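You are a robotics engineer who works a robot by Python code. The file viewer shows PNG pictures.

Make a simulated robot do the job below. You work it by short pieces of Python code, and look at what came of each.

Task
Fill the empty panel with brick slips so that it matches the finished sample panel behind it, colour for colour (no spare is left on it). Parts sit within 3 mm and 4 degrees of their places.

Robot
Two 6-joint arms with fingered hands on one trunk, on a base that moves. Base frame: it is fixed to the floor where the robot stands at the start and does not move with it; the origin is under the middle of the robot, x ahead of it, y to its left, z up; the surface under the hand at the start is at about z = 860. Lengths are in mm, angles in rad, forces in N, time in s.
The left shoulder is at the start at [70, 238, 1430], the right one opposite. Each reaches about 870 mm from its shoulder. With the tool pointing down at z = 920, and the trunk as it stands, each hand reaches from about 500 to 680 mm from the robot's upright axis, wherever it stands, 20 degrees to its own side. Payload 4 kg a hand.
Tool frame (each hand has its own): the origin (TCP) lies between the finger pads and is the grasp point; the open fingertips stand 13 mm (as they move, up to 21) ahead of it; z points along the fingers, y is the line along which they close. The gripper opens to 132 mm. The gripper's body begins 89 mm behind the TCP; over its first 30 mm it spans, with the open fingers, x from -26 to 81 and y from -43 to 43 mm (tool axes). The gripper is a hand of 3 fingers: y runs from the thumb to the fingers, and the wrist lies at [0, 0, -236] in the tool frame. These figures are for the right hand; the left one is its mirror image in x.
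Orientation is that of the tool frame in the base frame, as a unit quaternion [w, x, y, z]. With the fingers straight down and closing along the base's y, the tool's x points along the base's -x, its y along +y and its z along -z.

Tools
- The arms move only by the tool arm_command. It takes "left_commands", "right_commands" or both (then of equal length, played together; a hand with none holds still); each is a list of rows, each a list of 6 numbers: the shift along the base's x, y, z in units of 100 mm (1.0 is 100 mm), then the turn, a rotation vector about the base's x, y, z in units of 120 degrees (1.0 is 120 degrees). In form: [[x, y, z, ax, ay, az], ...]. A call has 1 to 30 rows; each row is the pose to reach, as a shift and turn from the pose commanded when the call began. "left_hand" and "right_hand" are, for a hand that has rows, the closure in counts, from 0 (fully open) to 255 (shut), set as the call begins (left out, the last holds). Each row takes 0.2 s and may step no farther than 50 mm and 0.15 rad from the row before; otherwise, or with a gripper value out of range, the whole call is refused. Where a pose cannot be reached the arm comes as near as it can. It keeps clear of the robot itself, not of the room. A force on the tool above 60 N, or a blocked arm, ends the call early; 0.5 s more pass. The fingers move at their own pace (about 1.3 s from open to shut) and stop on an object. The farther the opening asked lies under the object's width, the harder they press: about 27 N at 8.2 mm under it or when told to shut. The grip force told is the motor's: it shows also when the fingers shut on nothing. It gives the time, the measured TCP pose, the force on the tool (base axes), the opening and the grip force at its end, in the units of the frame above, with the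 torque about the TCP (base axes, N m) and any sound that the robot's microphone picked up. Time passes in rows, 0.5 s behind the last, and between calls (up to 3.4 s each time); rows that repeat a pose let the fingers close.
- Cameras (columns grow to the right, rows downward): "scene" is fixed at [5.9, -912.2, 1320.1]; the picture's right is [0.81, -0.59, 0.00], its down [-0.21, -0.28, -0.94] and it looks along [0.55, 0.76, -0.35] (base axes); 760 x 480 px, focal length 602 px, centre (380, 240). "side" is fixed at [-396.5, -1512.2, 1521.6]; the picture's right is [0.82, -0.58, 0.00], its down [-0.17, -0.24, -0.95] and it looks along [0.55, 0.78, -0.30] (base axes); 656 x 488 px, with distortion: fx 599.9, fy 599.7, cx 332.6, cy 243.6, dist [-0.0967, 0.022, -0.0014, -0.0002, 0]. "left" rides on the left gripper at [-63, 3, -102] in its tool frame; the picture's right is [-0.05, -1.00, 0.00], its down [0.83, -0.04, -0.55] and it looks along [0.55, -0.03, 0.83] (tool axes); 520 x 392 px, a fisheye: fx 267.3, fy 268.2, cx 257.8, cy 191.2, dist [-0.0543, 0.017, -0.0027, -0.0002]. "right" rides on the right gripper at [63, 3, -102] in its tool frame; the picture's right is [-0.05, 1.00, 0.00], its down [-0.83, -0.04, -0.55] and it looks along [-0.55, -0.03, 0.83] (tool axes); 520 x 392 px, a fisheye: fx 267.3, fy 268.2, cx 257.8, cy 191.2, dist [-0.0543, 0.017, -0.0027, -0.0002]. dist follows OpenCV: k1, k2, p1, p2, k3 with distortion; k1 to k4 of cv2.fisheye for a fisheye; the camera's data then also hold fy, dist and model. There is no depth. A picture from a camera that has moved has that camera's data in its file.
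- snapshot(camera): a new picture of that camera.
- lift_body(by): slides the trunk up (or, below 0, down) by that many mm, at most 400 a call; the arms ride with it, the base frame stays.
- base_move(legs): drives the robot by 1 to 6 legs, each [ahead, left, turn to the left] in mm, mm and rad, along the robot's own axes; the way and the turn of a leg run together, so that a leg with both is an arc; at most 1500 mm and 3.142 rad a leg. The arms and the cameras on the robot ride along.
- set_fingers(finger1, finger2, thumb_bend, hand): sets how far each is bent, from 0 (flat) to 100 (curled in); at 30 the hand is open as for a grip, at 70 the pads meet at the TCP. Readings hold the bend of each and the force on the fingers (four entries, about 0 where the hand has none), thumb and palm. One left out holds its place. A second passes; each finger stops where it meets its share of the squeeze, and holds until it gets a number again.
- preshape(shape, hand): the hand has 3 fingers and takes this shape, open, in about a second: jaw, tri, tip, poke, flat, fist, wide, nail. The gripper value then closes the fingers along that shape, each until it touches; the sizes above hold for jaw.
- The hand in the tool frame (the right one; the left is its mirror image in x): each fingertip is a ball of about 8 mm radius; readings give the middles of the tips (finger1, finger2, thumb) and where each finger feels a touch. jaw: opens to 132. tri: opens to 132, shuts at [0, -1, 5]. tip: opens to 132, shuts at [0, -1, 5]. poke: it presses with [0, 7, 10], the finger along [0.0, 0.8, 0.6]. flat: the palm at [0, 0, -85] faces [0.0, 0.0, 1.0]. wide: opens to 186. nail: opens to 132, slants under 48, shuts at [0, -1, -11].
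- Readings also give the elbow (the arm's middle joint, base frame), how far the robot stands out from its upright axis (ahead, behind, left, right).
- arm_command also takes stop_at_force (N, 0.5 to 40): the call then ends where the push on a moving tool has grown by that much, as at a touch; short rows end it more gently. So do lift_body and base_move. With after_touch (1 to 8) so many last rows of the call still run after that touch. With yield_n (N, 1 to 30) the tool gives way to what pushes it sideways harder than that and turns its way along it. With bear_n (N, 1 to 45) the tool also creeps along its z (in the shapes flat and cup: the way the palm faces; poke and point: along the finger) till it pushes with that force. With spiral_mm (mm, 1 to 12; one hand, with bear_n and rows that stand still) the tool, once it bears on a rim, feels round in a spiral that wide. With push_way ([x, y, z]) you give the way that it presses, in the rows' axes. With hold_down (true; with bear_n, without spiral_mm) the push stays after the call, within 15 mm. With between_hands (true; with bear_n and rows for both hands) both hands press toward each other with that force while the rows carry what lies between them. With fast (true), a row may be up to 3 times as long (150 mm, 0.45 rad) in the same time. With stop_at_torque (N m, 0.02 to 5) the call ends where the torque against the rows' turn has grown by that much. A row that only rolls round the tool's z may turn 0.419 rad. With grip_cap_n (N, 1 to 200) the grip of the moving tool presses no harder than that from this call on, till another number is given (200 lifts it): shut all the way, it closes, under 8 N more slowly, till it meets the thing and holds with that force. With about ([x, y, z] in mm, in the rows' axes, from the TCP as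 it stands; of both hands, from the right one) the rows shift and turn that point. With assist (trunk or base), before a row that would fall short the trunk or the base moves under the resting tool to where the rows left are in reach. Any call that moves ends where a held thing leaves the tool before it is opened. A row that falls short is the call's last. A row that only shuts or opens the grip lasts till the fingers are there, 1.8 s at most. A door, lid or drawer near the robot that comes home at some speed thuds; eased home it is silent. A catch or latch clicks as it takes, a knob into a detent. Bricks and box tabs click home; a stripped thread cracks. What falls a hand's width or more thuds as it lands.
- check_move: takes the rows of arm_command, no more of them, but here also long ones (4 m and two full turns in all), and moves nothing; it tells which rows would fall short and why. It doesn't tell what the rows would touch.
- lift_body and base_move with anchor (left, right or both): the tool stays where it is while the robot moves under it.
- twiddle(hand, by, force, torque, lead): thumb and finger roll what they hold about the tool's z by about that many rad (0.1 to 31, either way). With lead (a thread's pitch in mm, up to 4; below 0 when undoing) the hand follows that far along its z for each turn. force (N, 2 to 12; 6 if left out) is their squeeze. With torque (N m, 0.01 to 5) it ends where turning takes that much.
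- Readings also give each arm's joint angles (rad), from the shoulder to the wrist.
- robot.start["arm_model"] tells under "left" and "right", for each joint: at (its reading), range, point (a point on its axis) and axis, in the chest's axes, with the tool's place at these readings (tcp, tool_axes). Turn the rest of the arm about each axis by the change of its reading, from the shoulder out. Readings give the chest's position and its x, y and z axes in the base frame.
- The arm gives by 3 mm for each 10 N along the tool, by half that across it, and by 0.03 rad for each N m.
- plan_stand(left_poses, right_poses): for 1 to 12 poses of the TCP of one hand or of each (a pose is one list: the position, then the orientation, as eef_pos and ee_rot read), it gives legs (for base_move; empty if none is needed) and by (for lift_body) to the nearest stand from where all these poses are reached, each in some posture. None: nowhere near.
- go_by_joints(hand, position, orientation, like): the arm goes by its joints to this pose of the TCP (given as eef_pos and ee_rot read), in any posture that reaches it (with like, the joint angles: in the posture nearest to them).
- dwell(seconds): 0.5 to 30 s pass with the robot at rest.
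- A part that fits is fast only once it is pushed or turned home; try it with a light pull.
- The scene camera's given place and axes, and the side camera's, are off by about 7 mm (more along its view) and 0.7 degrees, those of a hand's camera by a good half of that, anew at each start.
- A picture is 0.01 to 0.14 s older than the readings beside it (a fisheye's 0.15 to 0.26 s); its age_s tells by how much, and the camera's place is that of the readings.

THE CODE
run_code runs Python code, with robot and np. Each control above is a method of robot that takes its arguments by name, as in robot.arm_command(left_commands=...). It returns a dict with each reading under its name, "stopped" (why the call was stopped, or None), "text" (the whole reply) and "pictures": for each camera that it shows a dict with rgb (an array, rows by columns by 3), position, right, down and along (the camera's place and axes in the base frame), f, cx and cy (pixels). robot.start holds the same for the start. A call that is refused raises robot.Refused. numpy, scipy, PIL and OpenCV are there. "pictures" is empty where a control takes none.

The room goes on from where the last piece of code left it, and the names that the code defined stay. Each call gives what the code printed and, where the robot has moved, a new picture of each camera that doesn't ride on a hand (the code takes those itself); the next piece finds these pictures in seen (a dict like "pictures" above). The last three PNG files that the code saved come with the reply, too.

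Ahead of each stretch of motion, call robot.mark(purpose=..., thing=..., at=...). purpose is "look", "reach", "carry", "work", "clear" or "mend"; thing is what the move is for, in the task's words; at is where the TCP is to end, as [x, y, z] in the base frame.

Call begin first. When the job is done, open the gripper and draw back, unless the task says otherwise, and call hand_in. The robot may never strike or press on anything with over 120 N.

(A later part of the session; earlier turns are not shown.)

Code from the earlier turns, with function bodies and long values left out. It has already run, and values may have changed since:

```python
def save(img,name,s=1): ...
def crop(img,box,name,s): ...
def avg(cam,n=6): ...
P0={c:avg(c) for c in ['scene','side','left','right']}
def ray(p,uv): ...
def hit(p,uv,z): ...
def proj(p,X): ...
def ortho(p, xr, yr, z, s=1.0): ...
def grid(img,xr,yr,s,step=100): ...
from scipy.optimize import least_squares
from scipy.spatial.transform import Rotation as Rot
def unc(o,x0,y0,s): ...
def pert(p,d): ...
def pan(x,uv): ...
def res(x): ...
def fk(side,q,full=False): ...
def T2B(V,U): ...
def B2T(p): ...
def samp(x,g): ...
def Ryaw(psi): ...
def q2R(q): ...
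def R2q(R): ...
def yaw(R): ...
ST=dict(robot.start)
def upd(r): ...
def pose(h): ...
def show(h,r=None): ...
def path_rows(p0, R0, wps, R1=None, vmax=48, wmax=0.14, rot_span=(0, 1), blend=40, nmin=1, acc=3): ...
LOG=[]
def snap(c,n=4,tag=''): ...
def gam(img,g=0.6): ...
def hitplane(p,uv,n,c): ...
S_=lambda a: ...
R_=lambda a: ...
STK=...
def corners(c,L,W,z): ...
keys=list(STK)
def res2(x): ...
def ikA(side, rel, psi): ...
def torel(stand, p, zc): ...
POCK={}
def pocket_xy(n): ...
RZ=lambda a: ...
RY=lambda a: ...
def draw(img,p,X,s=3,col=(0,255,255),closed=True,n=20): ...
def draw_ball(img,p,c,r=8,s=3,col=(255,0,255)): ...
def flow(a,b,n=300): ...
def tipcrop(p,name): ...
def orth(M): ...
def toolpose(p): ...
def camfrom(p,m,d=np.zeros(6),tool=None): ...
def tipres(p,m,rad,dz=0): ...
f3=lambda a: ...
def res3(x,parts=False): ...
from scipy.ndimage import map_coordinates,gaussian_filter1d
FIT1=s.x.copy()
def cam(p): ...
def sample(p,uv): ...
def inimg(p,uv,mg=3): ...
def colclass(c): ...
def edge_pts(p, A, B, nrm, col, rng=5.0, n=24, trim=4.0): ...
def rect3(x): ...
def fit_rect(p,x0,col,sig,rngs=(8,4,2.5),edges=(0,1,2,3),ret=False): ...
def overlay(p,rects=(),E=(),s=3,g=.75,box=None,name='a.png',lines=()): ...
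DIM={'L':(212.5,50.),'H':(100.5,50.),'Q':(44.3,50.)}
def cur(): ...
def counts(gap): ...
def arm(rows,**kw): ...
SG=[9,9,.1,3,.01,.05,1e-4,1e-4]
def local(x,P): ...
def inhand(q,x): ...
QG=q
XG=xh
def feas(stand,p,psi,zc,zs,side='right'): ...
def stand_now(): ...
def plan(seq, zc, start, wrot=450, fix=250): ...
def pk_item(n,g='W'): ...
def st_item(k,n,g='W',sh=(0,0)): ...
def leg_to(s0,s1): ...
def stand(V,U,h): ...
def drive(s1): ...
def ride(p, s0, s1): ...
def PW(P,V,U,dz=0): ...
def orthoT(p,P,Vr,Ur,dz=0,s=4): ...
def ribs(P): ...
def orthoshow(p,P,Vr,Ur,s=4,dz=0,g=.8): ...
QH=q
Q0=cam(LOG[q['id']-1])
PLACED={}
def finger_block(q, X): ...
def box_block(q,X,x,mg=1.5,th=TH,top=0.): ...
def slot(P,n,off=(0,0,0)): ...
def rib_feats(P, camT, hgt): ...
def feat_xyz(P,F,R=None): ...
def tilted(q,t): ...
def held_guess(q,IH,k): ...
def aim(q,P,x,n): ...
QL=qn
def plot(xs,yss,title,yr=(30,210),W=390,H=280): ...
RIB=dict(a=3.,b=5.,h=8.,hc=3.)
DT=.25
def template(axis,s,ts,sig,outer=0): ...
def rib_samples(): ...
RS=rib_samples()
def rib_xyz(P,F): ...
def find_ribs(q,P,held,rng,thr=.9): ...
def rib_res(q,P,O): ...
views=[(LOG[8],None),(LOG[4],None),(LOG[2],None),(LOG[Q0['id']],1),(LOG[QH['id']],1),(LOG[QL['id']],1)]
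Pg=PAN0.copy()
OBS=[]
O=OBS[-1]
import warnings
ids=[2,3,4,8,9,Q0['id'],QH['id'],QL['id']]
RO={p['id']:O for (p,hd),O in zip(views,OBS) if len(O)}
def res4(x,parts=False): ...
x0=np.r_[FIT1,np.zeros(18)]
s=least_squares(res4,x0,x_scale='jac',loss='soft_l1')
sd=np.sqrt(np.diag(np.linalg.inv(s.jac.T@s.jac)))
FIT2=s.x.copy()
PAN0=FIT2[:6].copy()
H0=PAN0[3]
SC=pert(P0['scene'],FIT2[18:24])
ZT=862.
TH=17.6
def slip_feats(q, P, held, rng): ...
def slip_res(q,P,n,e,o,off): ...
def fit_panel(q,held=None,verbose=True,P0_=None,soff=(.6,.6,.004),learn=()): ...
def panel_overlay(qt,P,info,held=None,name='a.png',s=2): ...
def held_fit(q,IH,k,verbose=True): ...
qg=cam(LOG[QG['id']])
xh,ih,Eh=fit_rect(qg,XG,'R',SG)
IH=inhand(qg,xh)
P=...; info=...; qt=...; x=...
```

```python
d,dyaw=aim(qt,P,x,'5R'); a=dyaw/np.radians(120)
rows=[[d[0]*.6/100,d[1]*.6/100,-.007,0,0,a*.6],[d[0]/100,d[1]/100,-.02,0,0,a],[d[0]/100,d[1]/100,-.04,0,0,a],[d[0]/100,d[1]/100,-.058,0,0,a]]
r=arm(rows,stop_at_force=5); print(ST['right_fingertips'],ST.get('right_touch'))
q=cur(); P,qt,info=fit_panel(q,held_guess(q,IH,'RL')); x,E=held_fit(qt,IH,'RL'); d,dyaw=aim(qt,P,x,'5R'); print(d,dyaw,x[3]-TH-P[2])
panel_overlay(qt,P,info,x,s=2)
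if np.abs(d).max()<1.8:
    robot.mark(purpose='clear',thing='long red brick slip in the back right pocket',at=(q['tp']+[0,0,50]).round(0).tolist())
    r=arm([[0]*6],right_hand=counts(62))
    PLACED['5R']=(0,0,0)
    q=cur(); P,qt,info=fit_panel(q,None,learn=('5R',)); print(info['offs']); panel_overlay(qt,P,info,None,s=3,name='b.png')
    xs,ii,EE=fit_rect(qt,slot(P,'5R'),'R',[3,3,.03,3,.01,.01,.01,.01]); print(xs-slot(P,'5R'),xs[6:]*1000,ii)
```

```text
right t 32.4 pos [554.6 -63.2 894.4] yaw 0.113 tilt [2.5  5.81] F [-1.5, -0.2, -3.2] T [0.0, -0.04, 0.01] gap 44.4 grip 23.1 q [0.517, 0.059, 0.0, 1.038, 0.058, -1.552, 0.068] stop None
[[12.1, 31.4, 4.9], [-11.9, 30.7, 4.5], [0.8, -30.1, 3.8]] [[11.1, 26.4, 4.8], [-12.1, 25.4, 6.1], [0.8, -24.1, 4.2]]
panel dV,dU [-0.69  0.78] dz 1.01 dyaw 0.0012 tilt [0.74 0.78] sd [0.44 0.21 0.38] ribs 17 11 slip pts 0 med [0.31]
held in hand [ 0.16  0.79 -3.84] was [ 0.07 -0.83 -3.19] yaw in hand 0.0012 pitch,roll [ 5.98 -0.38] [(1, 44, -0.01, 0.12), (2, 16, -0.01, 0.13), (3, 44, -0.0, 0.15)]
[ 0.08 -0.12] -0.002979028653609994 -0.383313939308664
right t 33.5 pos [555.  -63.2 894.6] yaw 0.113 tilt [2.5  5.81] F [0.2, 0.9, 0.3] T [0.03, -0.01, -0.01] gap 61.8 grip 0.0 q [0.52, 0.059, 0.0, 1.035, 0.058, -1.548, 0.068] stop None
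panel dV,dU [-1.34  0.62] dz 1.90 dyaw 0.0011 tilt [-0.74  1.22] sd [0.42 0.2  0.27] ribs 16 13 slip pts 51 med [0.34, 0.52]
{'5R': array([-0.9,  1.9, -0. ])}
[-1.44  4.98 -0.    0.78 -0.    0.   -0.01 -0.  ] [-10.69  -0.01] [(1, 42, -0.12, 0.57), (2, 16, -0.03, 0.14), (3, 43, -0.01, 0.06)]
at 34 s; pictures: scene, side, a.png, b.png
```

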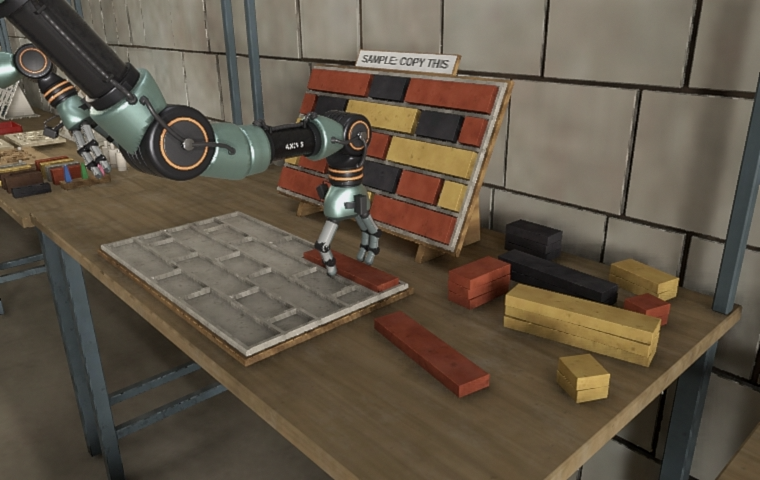

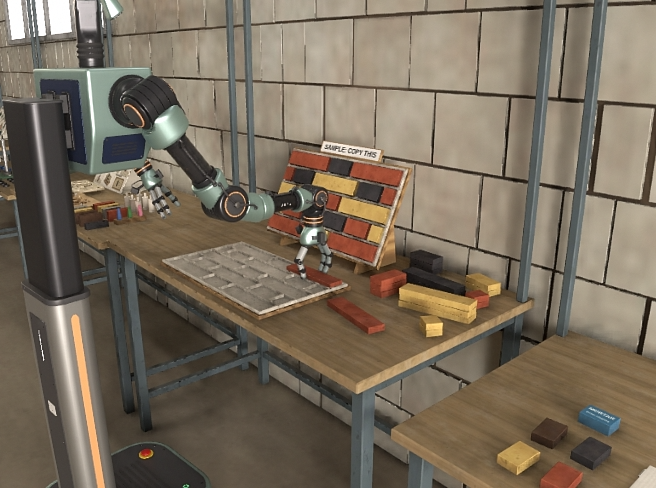

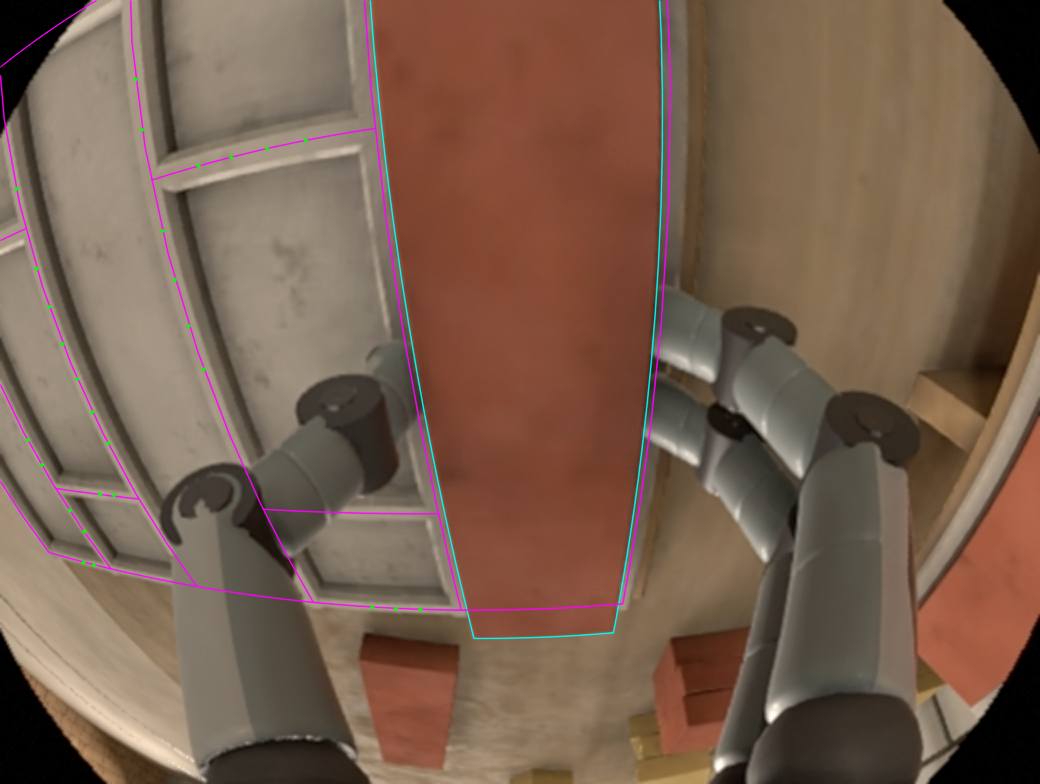

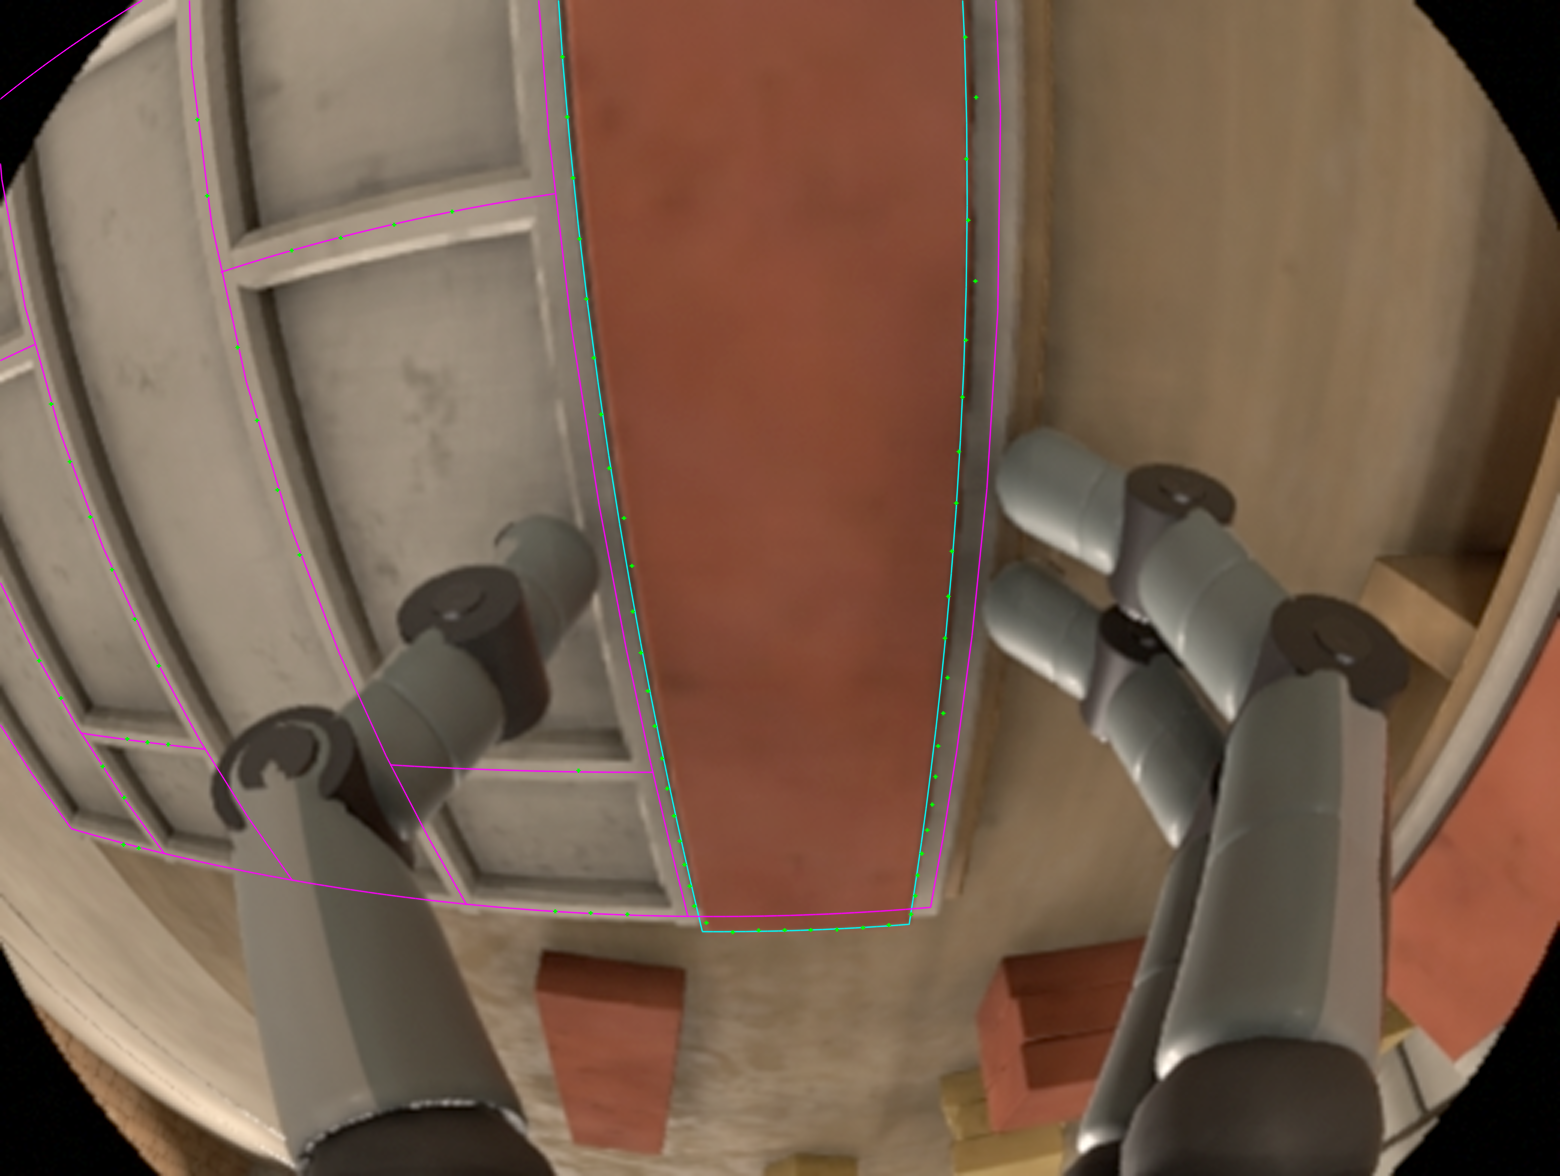

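```python
def checked(rows):
    t=robot.check_move(right_commands=np.array(rows).tolist())['text']
    if 'every row' not in t: raise RuntimeError(t)
    return rows
def R_to(q,psi):
    # turn about z to yaw psi; the tilt is left alone (its readings are mostly noise)
    return np.array([0,0,psi-yaw(q['tR'])])
STK['RL']['c']=np.array([499.5,-348.,-0.092])
q=cur(); c=STK['RL']['c']; top=ZT+TH
tgt=np.r_[c[:2],top+42]
robot.mark(purpose='reach',thing='second long red brick slip',at=np.r_[c[:2],top-1].round(0).tolist())
rows=checked(path_rows(q['tp'],q['tR'],[q['tp']+[0,0,45],tgt+[0,15,18],tgt],R_to(q,c[2]),blend=[35,15],rot_span=(.2,.95)))
r=arm(rows)
q=cur(); SGP=[6,6,.08,2.5,.01,.05,1e-4,1e-4]
xs,ii,EE=fit_rect(q,[*c,top,*DIM['L'],0,0],'R',SGP,rngs=(14,6,3,2.5)); print(xs,xs[2],ii); overlay(q,[rect3(xs)],EE,s=2)
def scene_cam():
    p=snap('scene',8); o=dict(SC); o['rgb']=p['rgb']; o.pop('f32',None); return o
sc=scene_cam()
overlay(sc,[rect3(slot(PAN0,'5R'))],s=9,box=(290,235,420,310),name='b.png',lines=[PW(PAN0,*np.array([a,b]).T) for a,b in ribs(PAN0)])
crop(gam(sc['rgb'],.75),(290,235,420,310),'c.png',9)
```

```text
right t 36.2 pos [ 501.  -349.2  921.9] yaw -0.091 tilt [ 4.18 -1.61] F [-0.2, 0.0, -0.2] T [0.0, -0.02, 0.03] gap 62.0 grip 0.1 q [0.232, 0.698, 0.0, 1.213, 0.677, -1.52, 0.073] stop None
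[ 499.65 -348.77   -0.09  876.54  212.5    50.      0.     -0.  ] -0.09056182116010751 [(1, 45, -0.01, 0.13), (2, 16, -0.03, 0.1), (3, 46, -0.0, 0.18)]
at 36 s; pictures: scene, side, a.png, b.png, c.png
```

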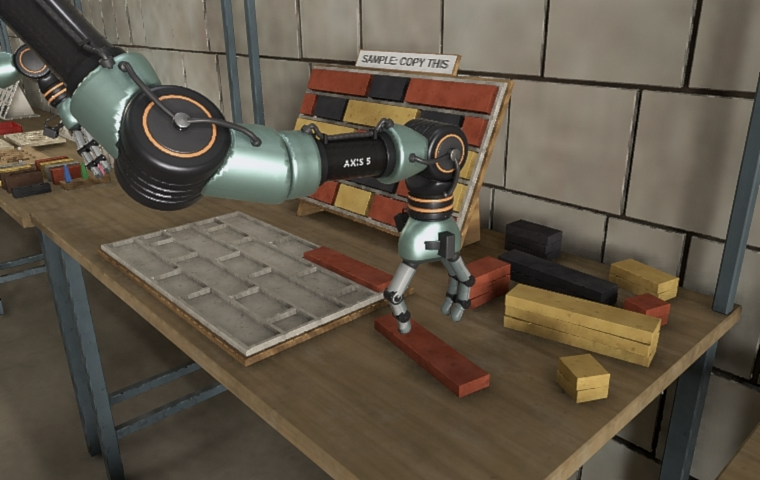

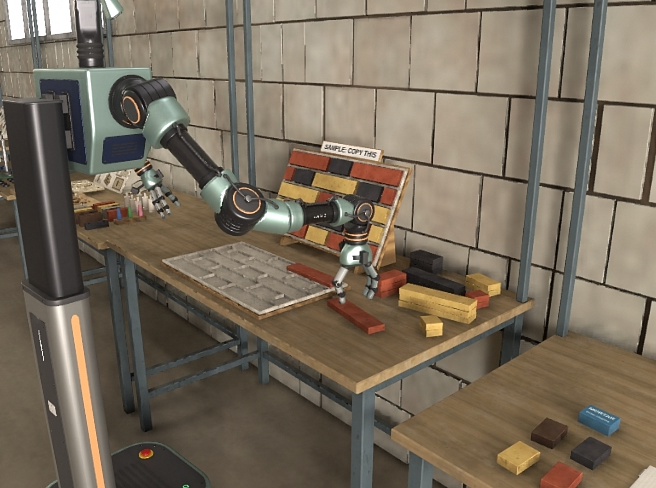

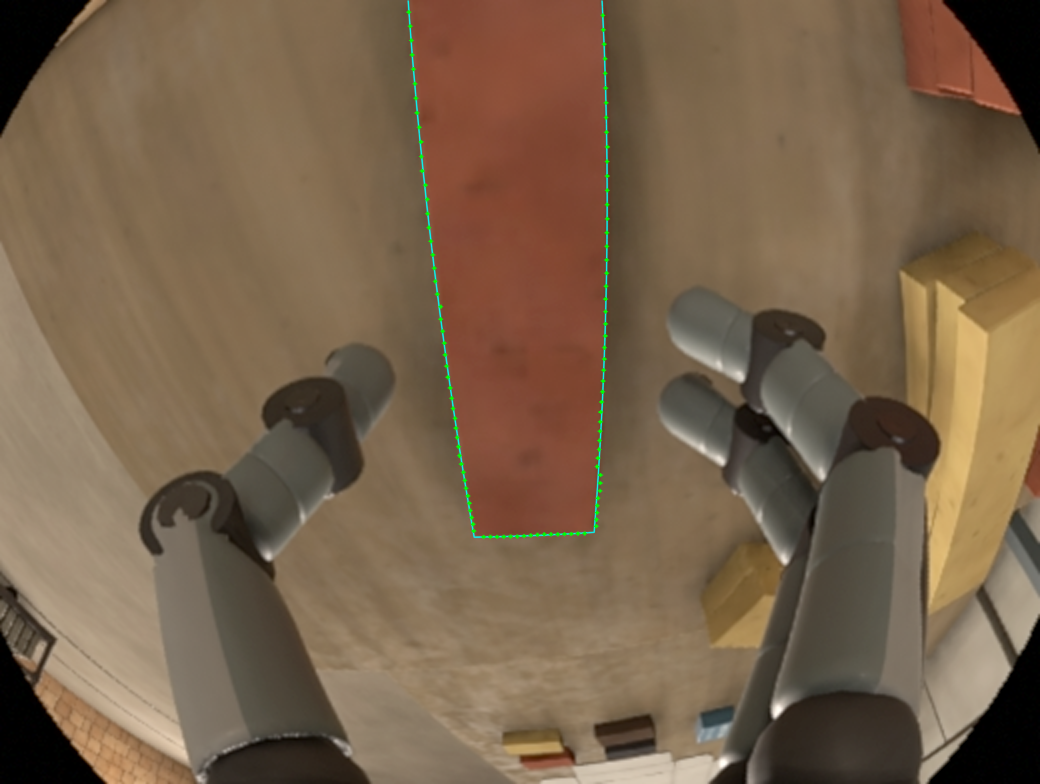

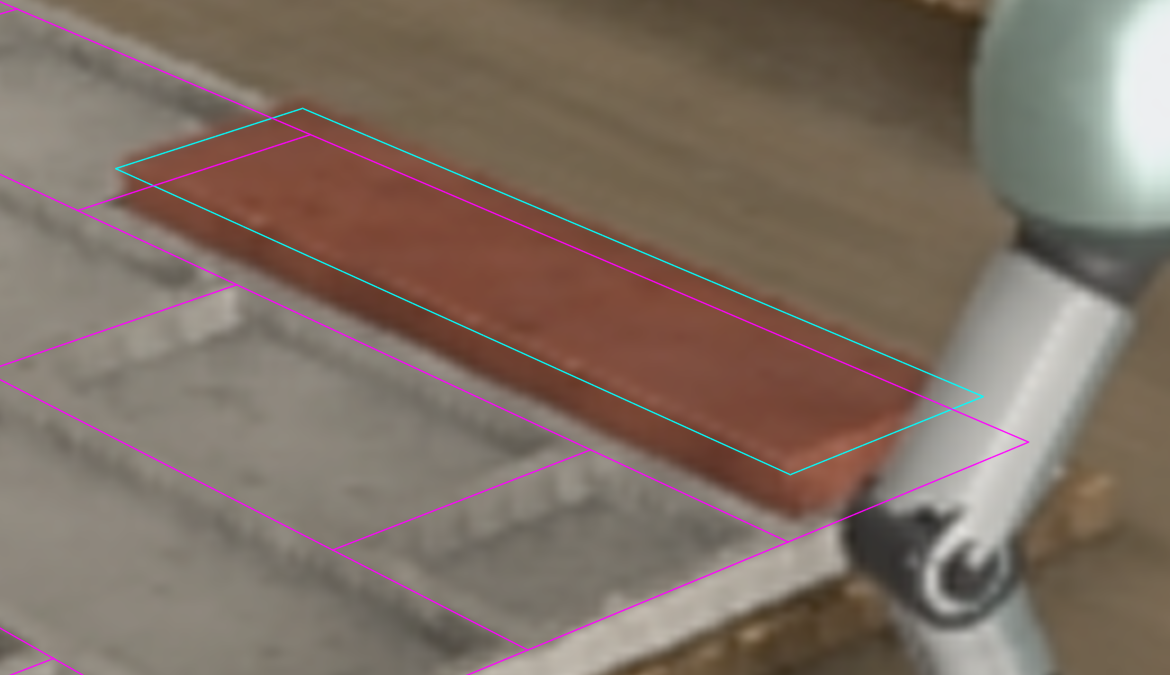

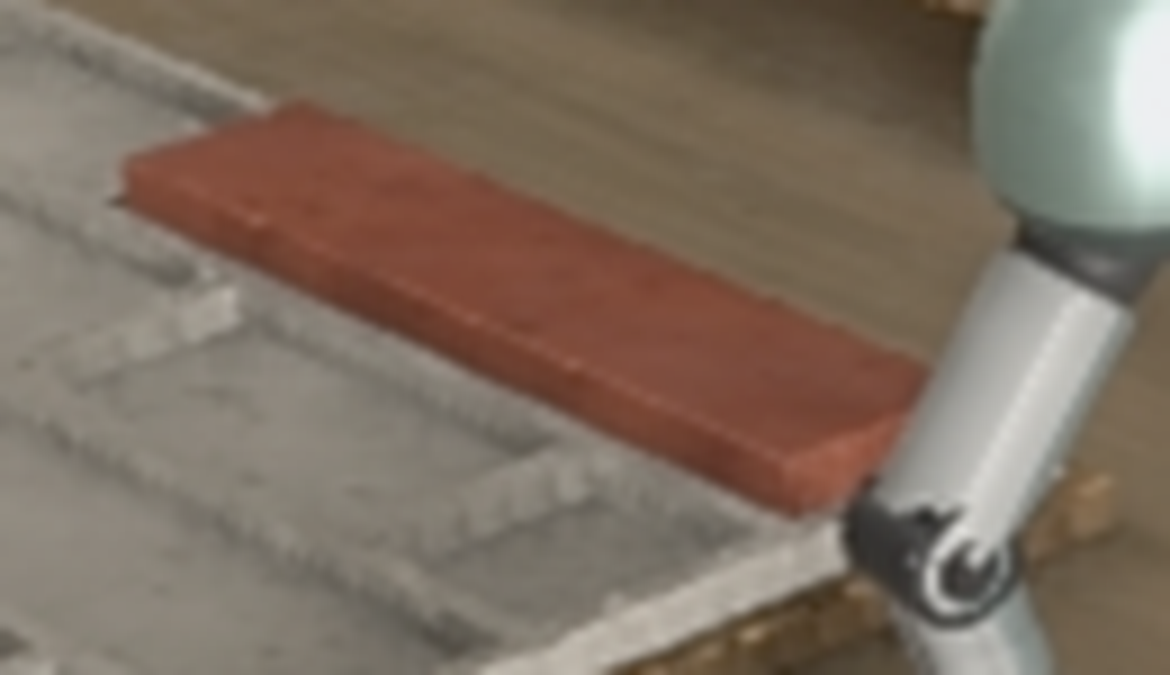

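```python
def grasp(q,xs,k,ztop,g='W',ax=0.,depth=6.,width=None):
    psi=xs[2]+(np.pi/2 if g=='L' else 0); dyaw=(psi-yaw(q['tR'])+np.pi/2)%np.pi-np.pi/2
    R1=RZ(dyaw)@q['tR']
    tgt=np.r_[xs[:2]+ax*R1[:2,0],(xs[3]+ztop)/2-depth+4.7]; d=tgt-q['tp']; print('grasp shift',d,'%.3f'%dyaw)
    n=max(4,int(abs(d[2])/13)+1); f=np.linspace(0,1,n+1)[1:]; fz=np.sin(f*np.pi/2)**1.5; fx=np.minimum(1,f*n/2.)
    rows=np.c_[np.outer(fx,d[:2])/100,fz*d[2]/100,0*f,0*f,fx*dyaw/np.radians(120)]
    arm(checked(rows))
    w=width or DIM[k[1]][g!='L']
    arm([[0]*6],right_hand=counts(w-13))
    qg=cur(); x0=xs.copy(); x0[:3]=[*(qg['tp']-ax*qg['tR'][:,0])[:2],xs[2]+yaw(qg['tR'])-yaw(R1)]; x0[3]=qg['tp'][2]+depth-4.7
    xg,ig,Eg=fit_rect(qg,x0,k[0],[3,3,.04,2.,.01,.05,1e-4,1e-4]); ih=inhand(qg,xg)
    print('in hand',ih[0],'yaw %.4f'%(xg[2]-yaw(qg['tR'])),ig,'tips',ST['right_fingertips'],ST['right_finger forces'])
    return qg,xg,Eg,ih
def pocket_hover(n,IH,g='W',clear=8.):
    psi=H0+(np.pi/2 if g=='L' else 0); R=Ryaw(psi); c=np.r_[pocket_xy(n),PAN0[2]+clear+TH]
    return c-R@IH[0],psi
qg,xg,Eg,IH=grasp(q,xs,'RL',top); overlay(qg,[rect3(xg)],Eg,s=2)
tgt,psi=pocket_hover('1R',IH)
robot.mark(purpose='carry',thing='long red brick slip to the front right pocket',at=(tgt-[0,0,9]).round(0).tolist())
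rows=checked(path_rows(qg['tp'],qg['tR'],[qg['tp']+[0,0,55],tgt+[5,-8,30],tgt],R_to(qg,psi),blend=[35,25],rot_span=(.2,.9)))
r=arm(rows)
q=cur(); P,qt,info=fit_panel(q,held_guess(q,IH,'RL')); x,E=held_fit(qt,IH,'RL'); d,dyaw=aim(qt,P,x,'1R'); print(d,dyaw,x[3]-TH-P[2])
panel_overlay(qt,P,info,x,s=3,name='b.png')
```

```text
grasp shift [ -1.64   0.28 -45.09] 0.001
right t 37.3 pos [ 496.9 -348.   877.3] yaw -0.091 tilt [ 2.83 -0.13] F [0.2, 0.6, 0.0] T [0.05, 0.01, 0.0] gap 62.0 grip 0.0 q [0.257, 0.632, 0.0, 1.07, 0.618, -1.414, 0.01] stop None
right t 38.4 pos [ 497.7 -348.7  875.6] yaw -0.091 tilt [ 5.65 -0.26] F [0.4, 1.3, 0.0] T [0.0, -0.07, -0.02] gap 46.1 grip 27.3 q [0.255, 0.63, 0.0, 1.068, 0.616, -1.408, 0.01] stop None
in hand [-0.91  0.08 -1.69] yaw 0.0028 [(1, 44, 0.02, 0.3), (2, 16, -0.02, 0.1), (3, 43, -0.01, 0.1)] tips [[12.1, 30.3, 4.4], [-12.0, 29.8, 5.5], [0.2, -30.1, 2.7]] [12.4, 12.4, 0.1, 0.1, 25.0, 0.0]
right t 40.9 pos [310.7 -88.8 902.8] yaw 0.109 tilt [5.64 0.31] F [0.4, 0.4, -3.8] T [-0.01, 0.03, 0.0] gap 45.3 grip 26.5 q [-0.286, 0.009, 0.0, 2.033, 0.007, -1.74, 0.105] stop None
panel dV,dU [0.01 0.06] dz 0.69 dyaw -0.0015 tilt [0.13 0.26] sd [2.98 0.43 0.7 ] ribs 0 5 slip pts 0 med [0.17]
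held in hand [-1.22  0.35 -1.16] was [-0.91  0.08 -1.69] yaw in hand 0.0011 pitch,roll [2.37 0.49] [(1, 42, 0.04, 0.18), (2, 16, 0.02, 0.1), (3, 43, 0.01, 0.15)]
[-2.36 -1.17] -0.0036308168918419703 5.949190822750779
at 41 s; pictures: scene, side, a.png, b.png
```

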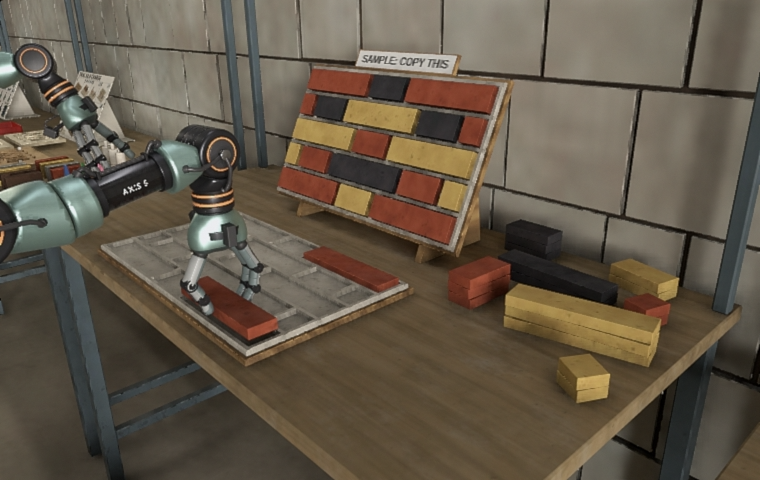

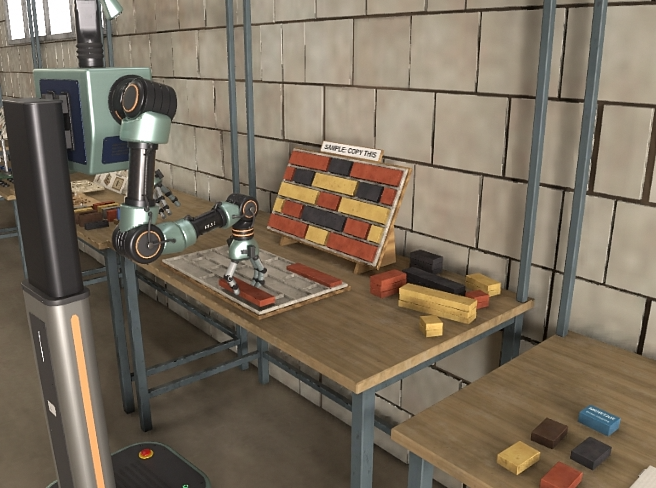

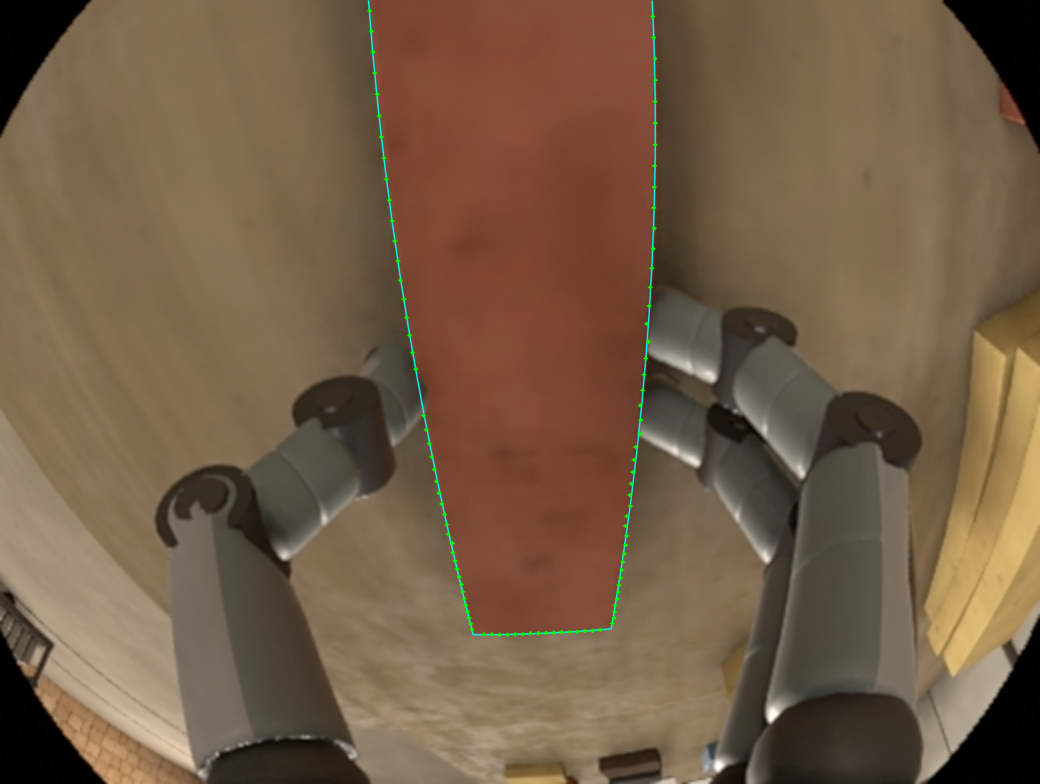

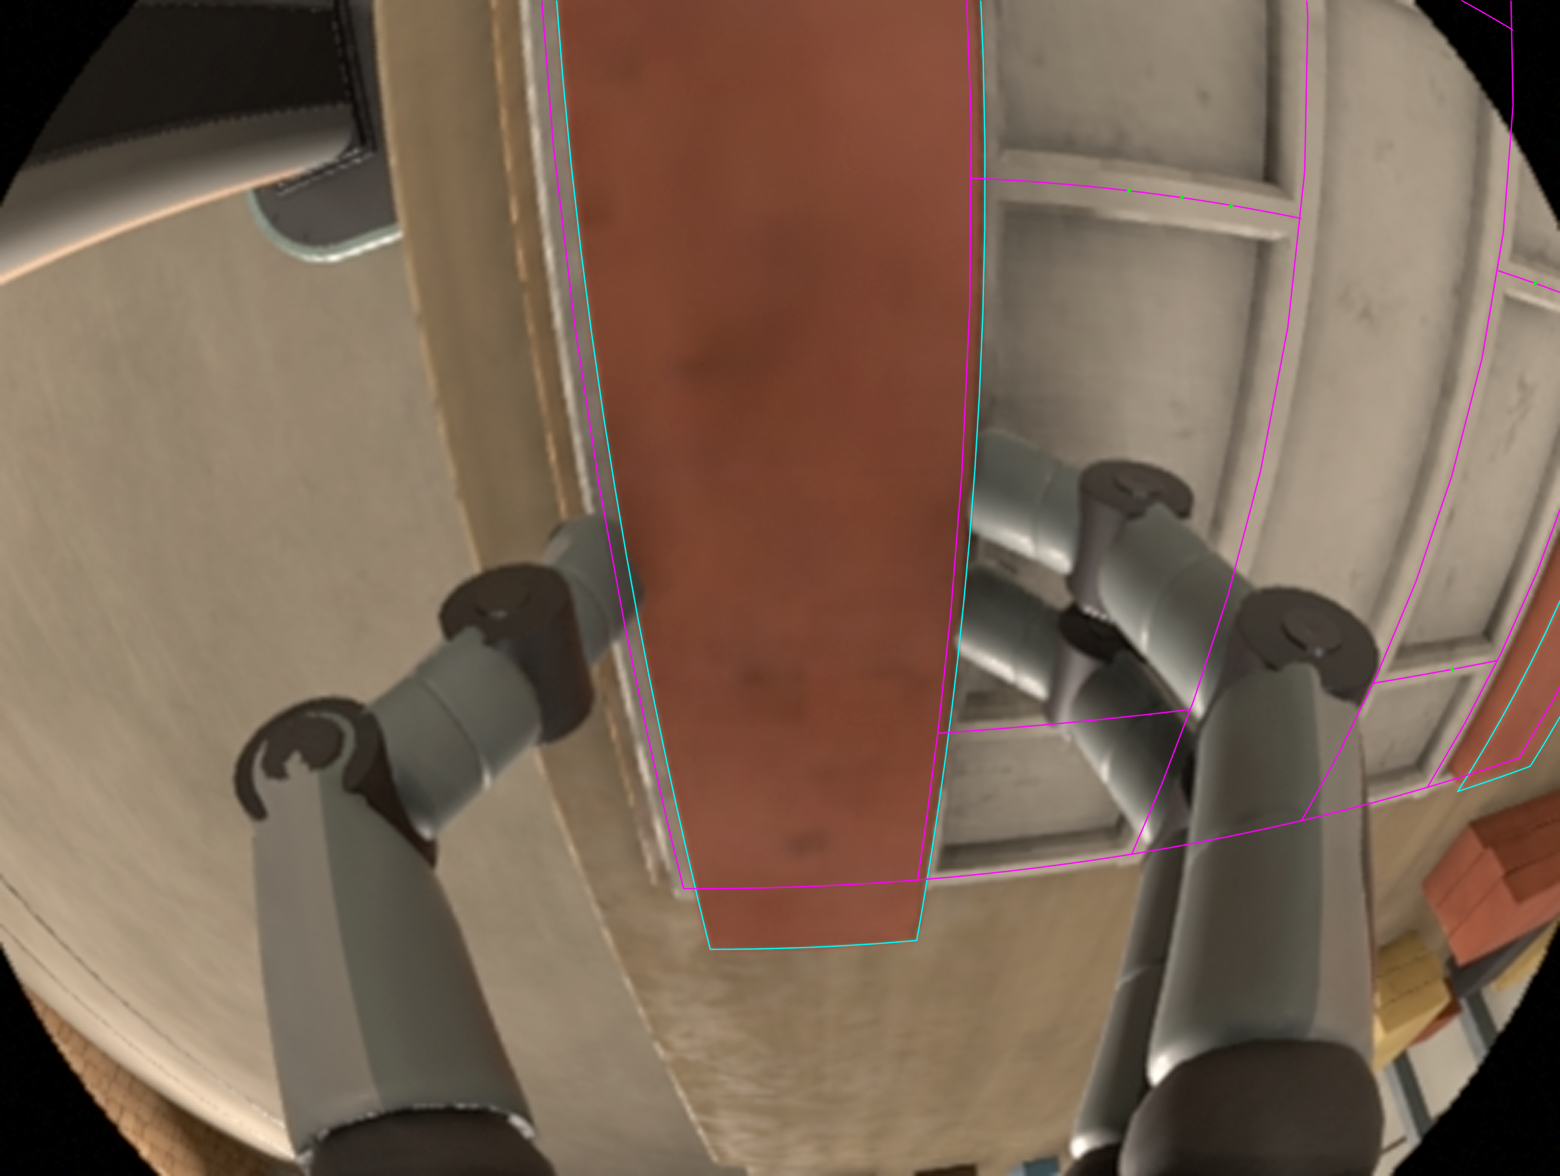

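```python
def profiles(qq,P,items,name='a.png'):
    ims=[]; ts=np.arange(-22,18,.25); camT=RZ(-P[3])@(qq['position']-P[:3])
    for axis,c,rr in items:
        al=np.linspace(*rr,30); TT,AA=np.meshgrid(ts+c,al)
        X=PW(P,TT,AA) if axis==0 else PW(P,AA,TT)
        pr_=sample(qq,proj(qq,X.reshape(-1,3)).reshape(*TT.shape,2)).mean(2).mean(0); s_=(camT[axis]-c)/camT[2]
        ims.append(plot(ts,[pr_,template(axis,s_,ts,.6)],'axis %d s=%.2f H=%.0f'%(axis,s_,camT[2])))
    while len(ims)%4: ims.append(ims[-1]*0)
    save(np.vstack([np.hstack(ims[i:i+4]) for i in range(0,len(ims),4)]),name)
m,pp=PAN0[4:6]
profiles(qt,P,[(0,-.5*pp,(-100,-80)),(0,-.5*pp,(-160,-125)),(0,.5*pp,(-190,-130)),(0,1.5*pp,(-215,-170)),(1,-m,(-80,-70)),(1,-m,(-55,-45)),(1,-2*m,(50,75)),(1,-2.5*m,(-75,-50))])
```

```text
at 41 s; pictures: a.png
```

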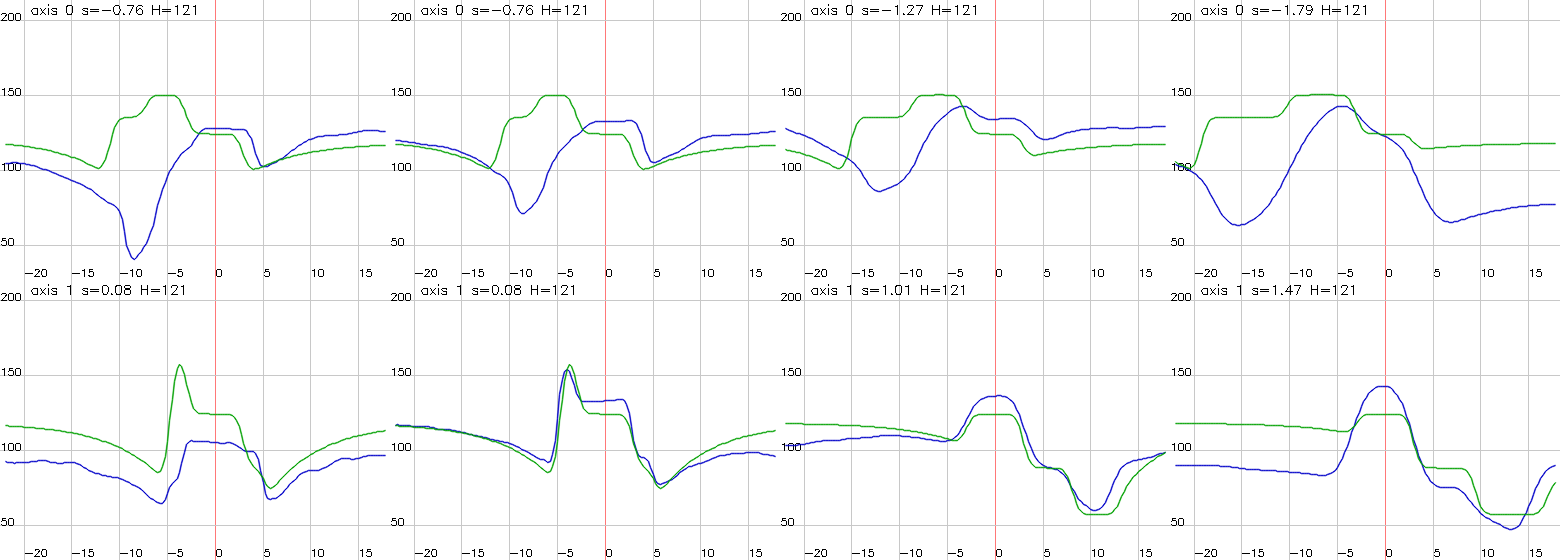

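```python
VAR={0:[(73,33,135,82),(73,33,115,66),(73,33,102,42)],1:[(88,57,168,150),(95,57,145,125),(112,60,88,60)]}
def template(axis,s,ts,sig,outer=0,var=0):
    a,b,h,hc=RIB['a'],RIB['b'],RIB['h'],RIB['hc']
    cp,wp,cm,wm=VAR[axis][var]
    tt=np.arange(ts[0]-8,ts[-1]+8,DT/2)
    fl=tt-h*s; d=np.maximum(abs(fl)-b,0); v=118-(46 if s>-.2 or axis else 34)*np.exp(-d/5.5)
    if axis==0 and s>.2: v=np.where(fl<0,120-25*np.exp(-d/5.),v)
    if axis==0 and s<-.2: v=np.where(fl>0,120-26*np.exp(-np.maximum(tt-a,0)/3.5)/max(1,abs(s))**2,v)
    if outer: v=np.where(fl*outer>0,62,v)
    for lo,hi,c in [(b+hc*s,b+h*s,wp),(-b+h*s,-b+hc*s,wm),(a,b+hc*s,cp),(-b+hc*s,-a,cm),(-a,a,124)]:
        v=np.where((tt>=lo)&(tt<hi),c,v)
    return np.interp(ts,tt,gaussian_filter1d(v.astype(float),sig/(DT/2)))
def find_ribs(q,P,held,rng,thr=.9):
    X=rib_xyz(P,RS); u0=proj(q,X); ok=inimg(q,u0,6)&(np.linalg.norm(X-q['position'],axis=1)<340)
    if 'tips' in q: ok&=~finger_block(q,X)
    F=RS[ok]; X=X[ok]; boxes=([held] if held is not None else [])+[slot(P,n,o) for n,o in PLACED.items()]
    AX=RZ(P[3]).T; N=AX[F[:,2].astype(int)]; T=AX[1-F[:,2].astype(int)]; D=q['position']-X; S=(D*N).sum(1)/D[:,2]
    lo=-8.5+np.minimum(0,8*S)+np.maximum(0,np.minimum(2,3*S)); hi=8.5+np.maximum(0,8*S)+np.minimum(0,np.maximum(-2,3*S)); ok=abs(S)<2.3
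    for f in np.linspace(0,1,5):
        for e in(-3,3):
            Y=X+N*(lo+f*(hi-lo))[:,None]+T*e; ok&=inimg(q,proj(q,Y),2)
            if 'tips' in q: ok&=~finger_block(q,Y)
            for x in boxes: ok&=~box_block(q,Y,x,mg=1.,th=TH if x is held else TH-RIB['h']+2)
    out=[]
    for i in np.where(ok)[0]:
        uu=proj(q,[X[i],X[i]+N[i],X[i]+T[i]]); tg=uu[2]-uu[0]; tg/=np.linalg.norm(tg); nn=np.array([-tg[1],tg[0]]); sc=(uu[1]-uu[0])@nn; nn*=np.sign(sc); sc=abs(sc)
        tw=np.arange(lo[i],hi[i],DT); k=int(rng/DT); ta=lo[i]+DT*np.arange(-k,len(tw)+k)
        Y=X[i]+ta[None,:,None]*N[i]+np.linspace(-3,3,5)[:,None,None]*T[i]
        pr=sample(q,proj(q,Y.reshape(-1,3))).reshape(5,-1,3).mean((0,2))
        Wn=np.lib.stride_tricks.sliding_window_view(pr,len(tw)); Wn=Wn-Wn.mean(1,keepdims=True); Wn=Wn/(np.linalg.norm(Wn,axis=1,keepdims=True)+1e-6); c=None
        for var in range(3):
            tm=template(int(F[i,2]),S[i],tw,.85/sc,F[i,3],var); tm=tm-tm.mean(); cc=Wn@tm/np.linalg.norm(tm)
            if c is None or cc.max()>c.max(): c=cc
        j=int(c.argmax())
        if c[j]<thr or j in(0,len(c)-1): continue
        dd=(c[j-1]-c[j+1])/(2*(c[j-1]-2*c[j]+c[j+1])); t=(j+dd-k)*DT
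        out.append(np.r_[F[i],proj(q,X[i]+t*N[i])[0],nn,c[j],t,S[i]])
    return np.array(out).reshape(-1,11)
PLACED['5R']=(-.6,1.,0)
P,qt,info=fit_panel(q,held_guess(q,IH,'RL')); x,E=held_fit(qt,IH,'RL'); d,dyaw=aim(qt,P,x,'1R'); print(d,dyaw,x[3]-TH-P[2])
print(info['O'][:,[0,1,2,8,9,10]])
panel_overlay(qt,P,info,x,s=2,name='b.png')
```

```text
panel dV,dU [ 1.4  -0.21] dz 0.63 dyaw -0.0007 tilt [-0.43  0.24] sd [0.49 0.25 0.58] ribs 11 6 slip pts 0 med [0.21]
held in hand [-1.22  0.35 -1.16] was [-0.91  0.08 -1.69] yaw in hand 0.0011 pitch,roll [1.81 0.53] [(1, 42, 0.04, 0.18), (2, 16, 0.02, 0.1), (3, 43, 0.01, 0.15)]
[-0.81 -1.31] -0.00284940285319224 6.045343456906494
[[-0.5  -1.38  0.    0.98  0.19 -0.77]
 [-0.5  -1.25  0.    0.98  0.   -0.77]
 [-0.5  -1.12  0.    0.98  0.08 -0.77]
 [-0.5  -0.88  0.    0.97  0.34 -0.77]
 [-0.5  -0.75  0.    0.99  0.18 -0.77]
 [ 0.5  -1.62  0.    0.98  0.06 -1.28]
 [ 0.5  -1.5   0.    0.97 -0.6  -1.28]
 [ 0.5  -1.38  0.    0.98  0.11 -1.28]
 [ 0.5  -1.25  0.    0.98  0.4  -1.28]
 [ 0.5  -1.12  0.    0.97 -0.14 -1.28]
 [ 0.5  -0.88  0.    0.96  0.19 -1.28]
 [-1.24 -1.    1.    0.97 -0.12  0.09]
 [-1.08 -1.    1.    0.98 -0.07  0.09]
 [-0.92 -1.    1.    0.99 -0.1   0.09]
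 [-0.76 -1.    1.    0.98 -0.18  0.09]
 [ 1.08 -2.    1.    0.97  0.36  1.01]
 [ 0.76 -1.    1.    0.99 -0.01  0.09]]
at 41 s; pictures: b.png
```

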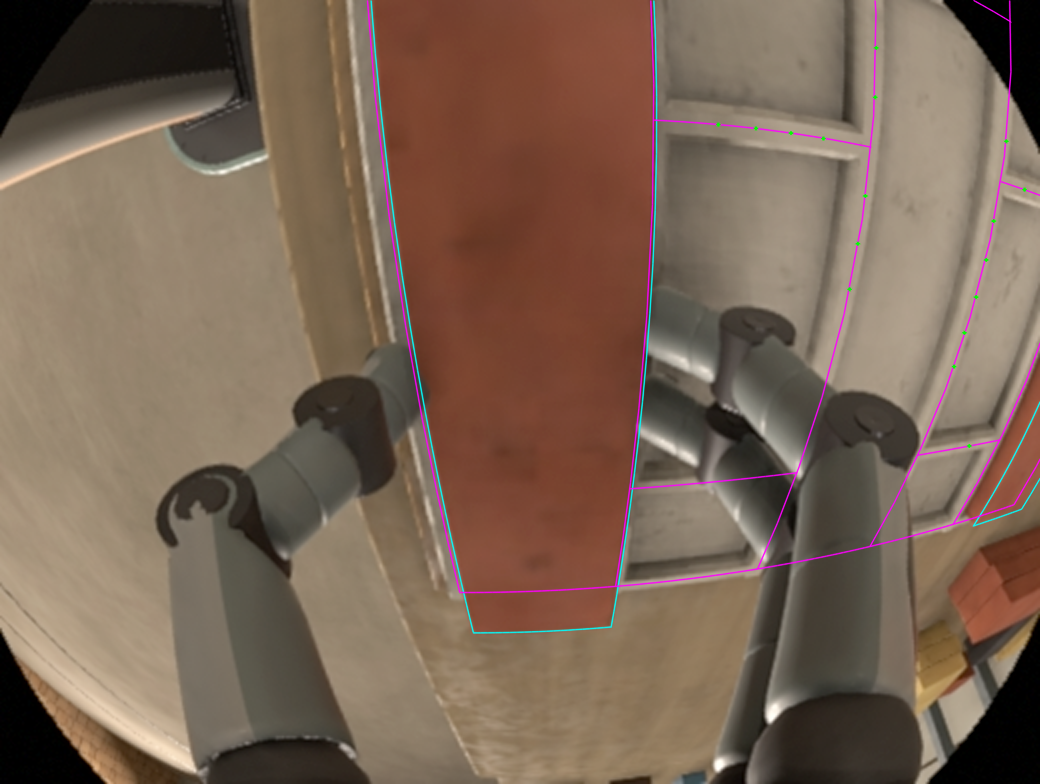

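```python
PROUD=10.6
def setdown(qt,P,x,n,k,blocked=False,open_to=62,name='slip'):
    d,dyaw=aim(qt,P,x,n); tipz=max(t[2] for t in ST['right_fingertips'])
    zt=P[2]+tipz+8.4+(PROUD-.6 if blocked else 0); dz=zt-qt['tp'][2]; a=dyaw/np.radians(120)
    print('set: shift',d,'%.4f'%dyaw,'dz %.1f'%dz,'underside then %.1f over the ribs'%(x[3]-TH-P[2]+dz))
    assert np.abs(d).max()<12 and -25<dz<3
    nn=max(2,int(np.ceil(-dz/3.2))); f=np.arange(1,nn+1)/nn; fx=np.minimum(1,np.arange(1,nn+1)/(1 if np.linalg.norm(d)<4 else 2))
    rows=np.c_[np.outer(fx,d)/100,(f**1.15)*dz/100,0*f,0*f,fx*a]
    arm(rows,stop_at_force=6)
    q=cur(); P,qt,info=fit_panel(q,held_guess(q,IH,k)); x,E=held_fit(qt,IH,k); d,dyaw=aim(qt,P,x,n); print('left over',d,'%.4f'%dyaw,'underside %.1f'%(x[3]-TH-P[2]))
    if np.abs(d).max()>2.0 or abs(dyaw)>.02:
        panel_overlay(qt,P,info,x,s=3); print('NOT RELEASED'); return False
    robot.mark(purpose='clear',thing=name,at=(q['tp']+[0,0,50]).round(0).tolist())
    arm([[0]*6],right_hand=counts(open_to)); PLACED[n]=(0,0,0)
    q=cur(); P,qt,info=fit_panel(q,None,learn=(n,)); print('laid',n,info['offs'].get(n),'%.4f'%info['offs'].get(n,[0,0,0])[2])
    xs,ii,EE=fit_rect(qt,slot(P,n),k[0],[3,3,.03,3,.01,.05,1e-4,1e-4]); print('  own fit dz %.1f'%(xs[3]-slot(P,n)[3]),RZ(-H0)[:2,:2]@(xs[:2]-slot(P,n)[:2]),ii)
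    panel_overlay(qt,P,info,None,s=2); return True
ok=setdown(qt,P,x,'1R','RL',name='long red brick slip in the front right pocket')
```

```text
set: shift [-0.81 -1.31] -0.0028 dz -8.6 underside then -2.5 over the ribs
right t 42.1 pos [306.9 -89.9 895.3] yaw 0.109 tilt [5.64 0.31] F [0.1, -0.6, -3.1] T [0.03, 0.0, 0.01] gap 45.3 grip 26.6 q [-0.297, 0.016, 0.0, 2.018, 0.014, -1.714, 0.108] stop None
panel dV,dU [0.76 0.59] dz 1.01 dyaw -0.0005 tilt [0.09 0.35] sd [0.58 0.25 0.57] ribs 10 5 slip pts 0 med [0.27]
held in hand [-1.5   0.47 -1.56] was [-0.91  0.08 -1.69] yaw in hand -0.0003 pitch,roll [6.72 0.76] [(1, 44, 0.06, 0.21), (2, 16, 0.0, 0.1), (3, 43, 0.03, 0.13)]
left over [1.35 0.67] -0.0008 underside -1.5
right t 44.0 pos [306.8 -90.1 895.2] yaw 0.109 tilt [5.64 0.31] F [-0.1, 0.0, -0.2] T [-0.01, 0.01, 0.0] gap 61.8 grip 0.0 q [-0.297, 0.017, 0.0, 2.016, 0.016, -1.712, 0.108] stop None
panel dV,dU [-0.34  0.09] dz 1.40 dyaw 0.0025 tilt [ 0.54 -2.66] sd [0.54 0.25 0.4 ] ribs 10 6 slip pts 47 med [0.32, 0.47]
laid 1R [-0.66  1.59 -0.  ] -0.0011
  own fit dz 2.5 [-0.22  5.74] [(1, 42, -0.0, 0.18), (2, 16, 0.02, 0.14), (3, 43, 0.0, 0.19)]
at 44 s; pictures: scene, side, a.png
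```

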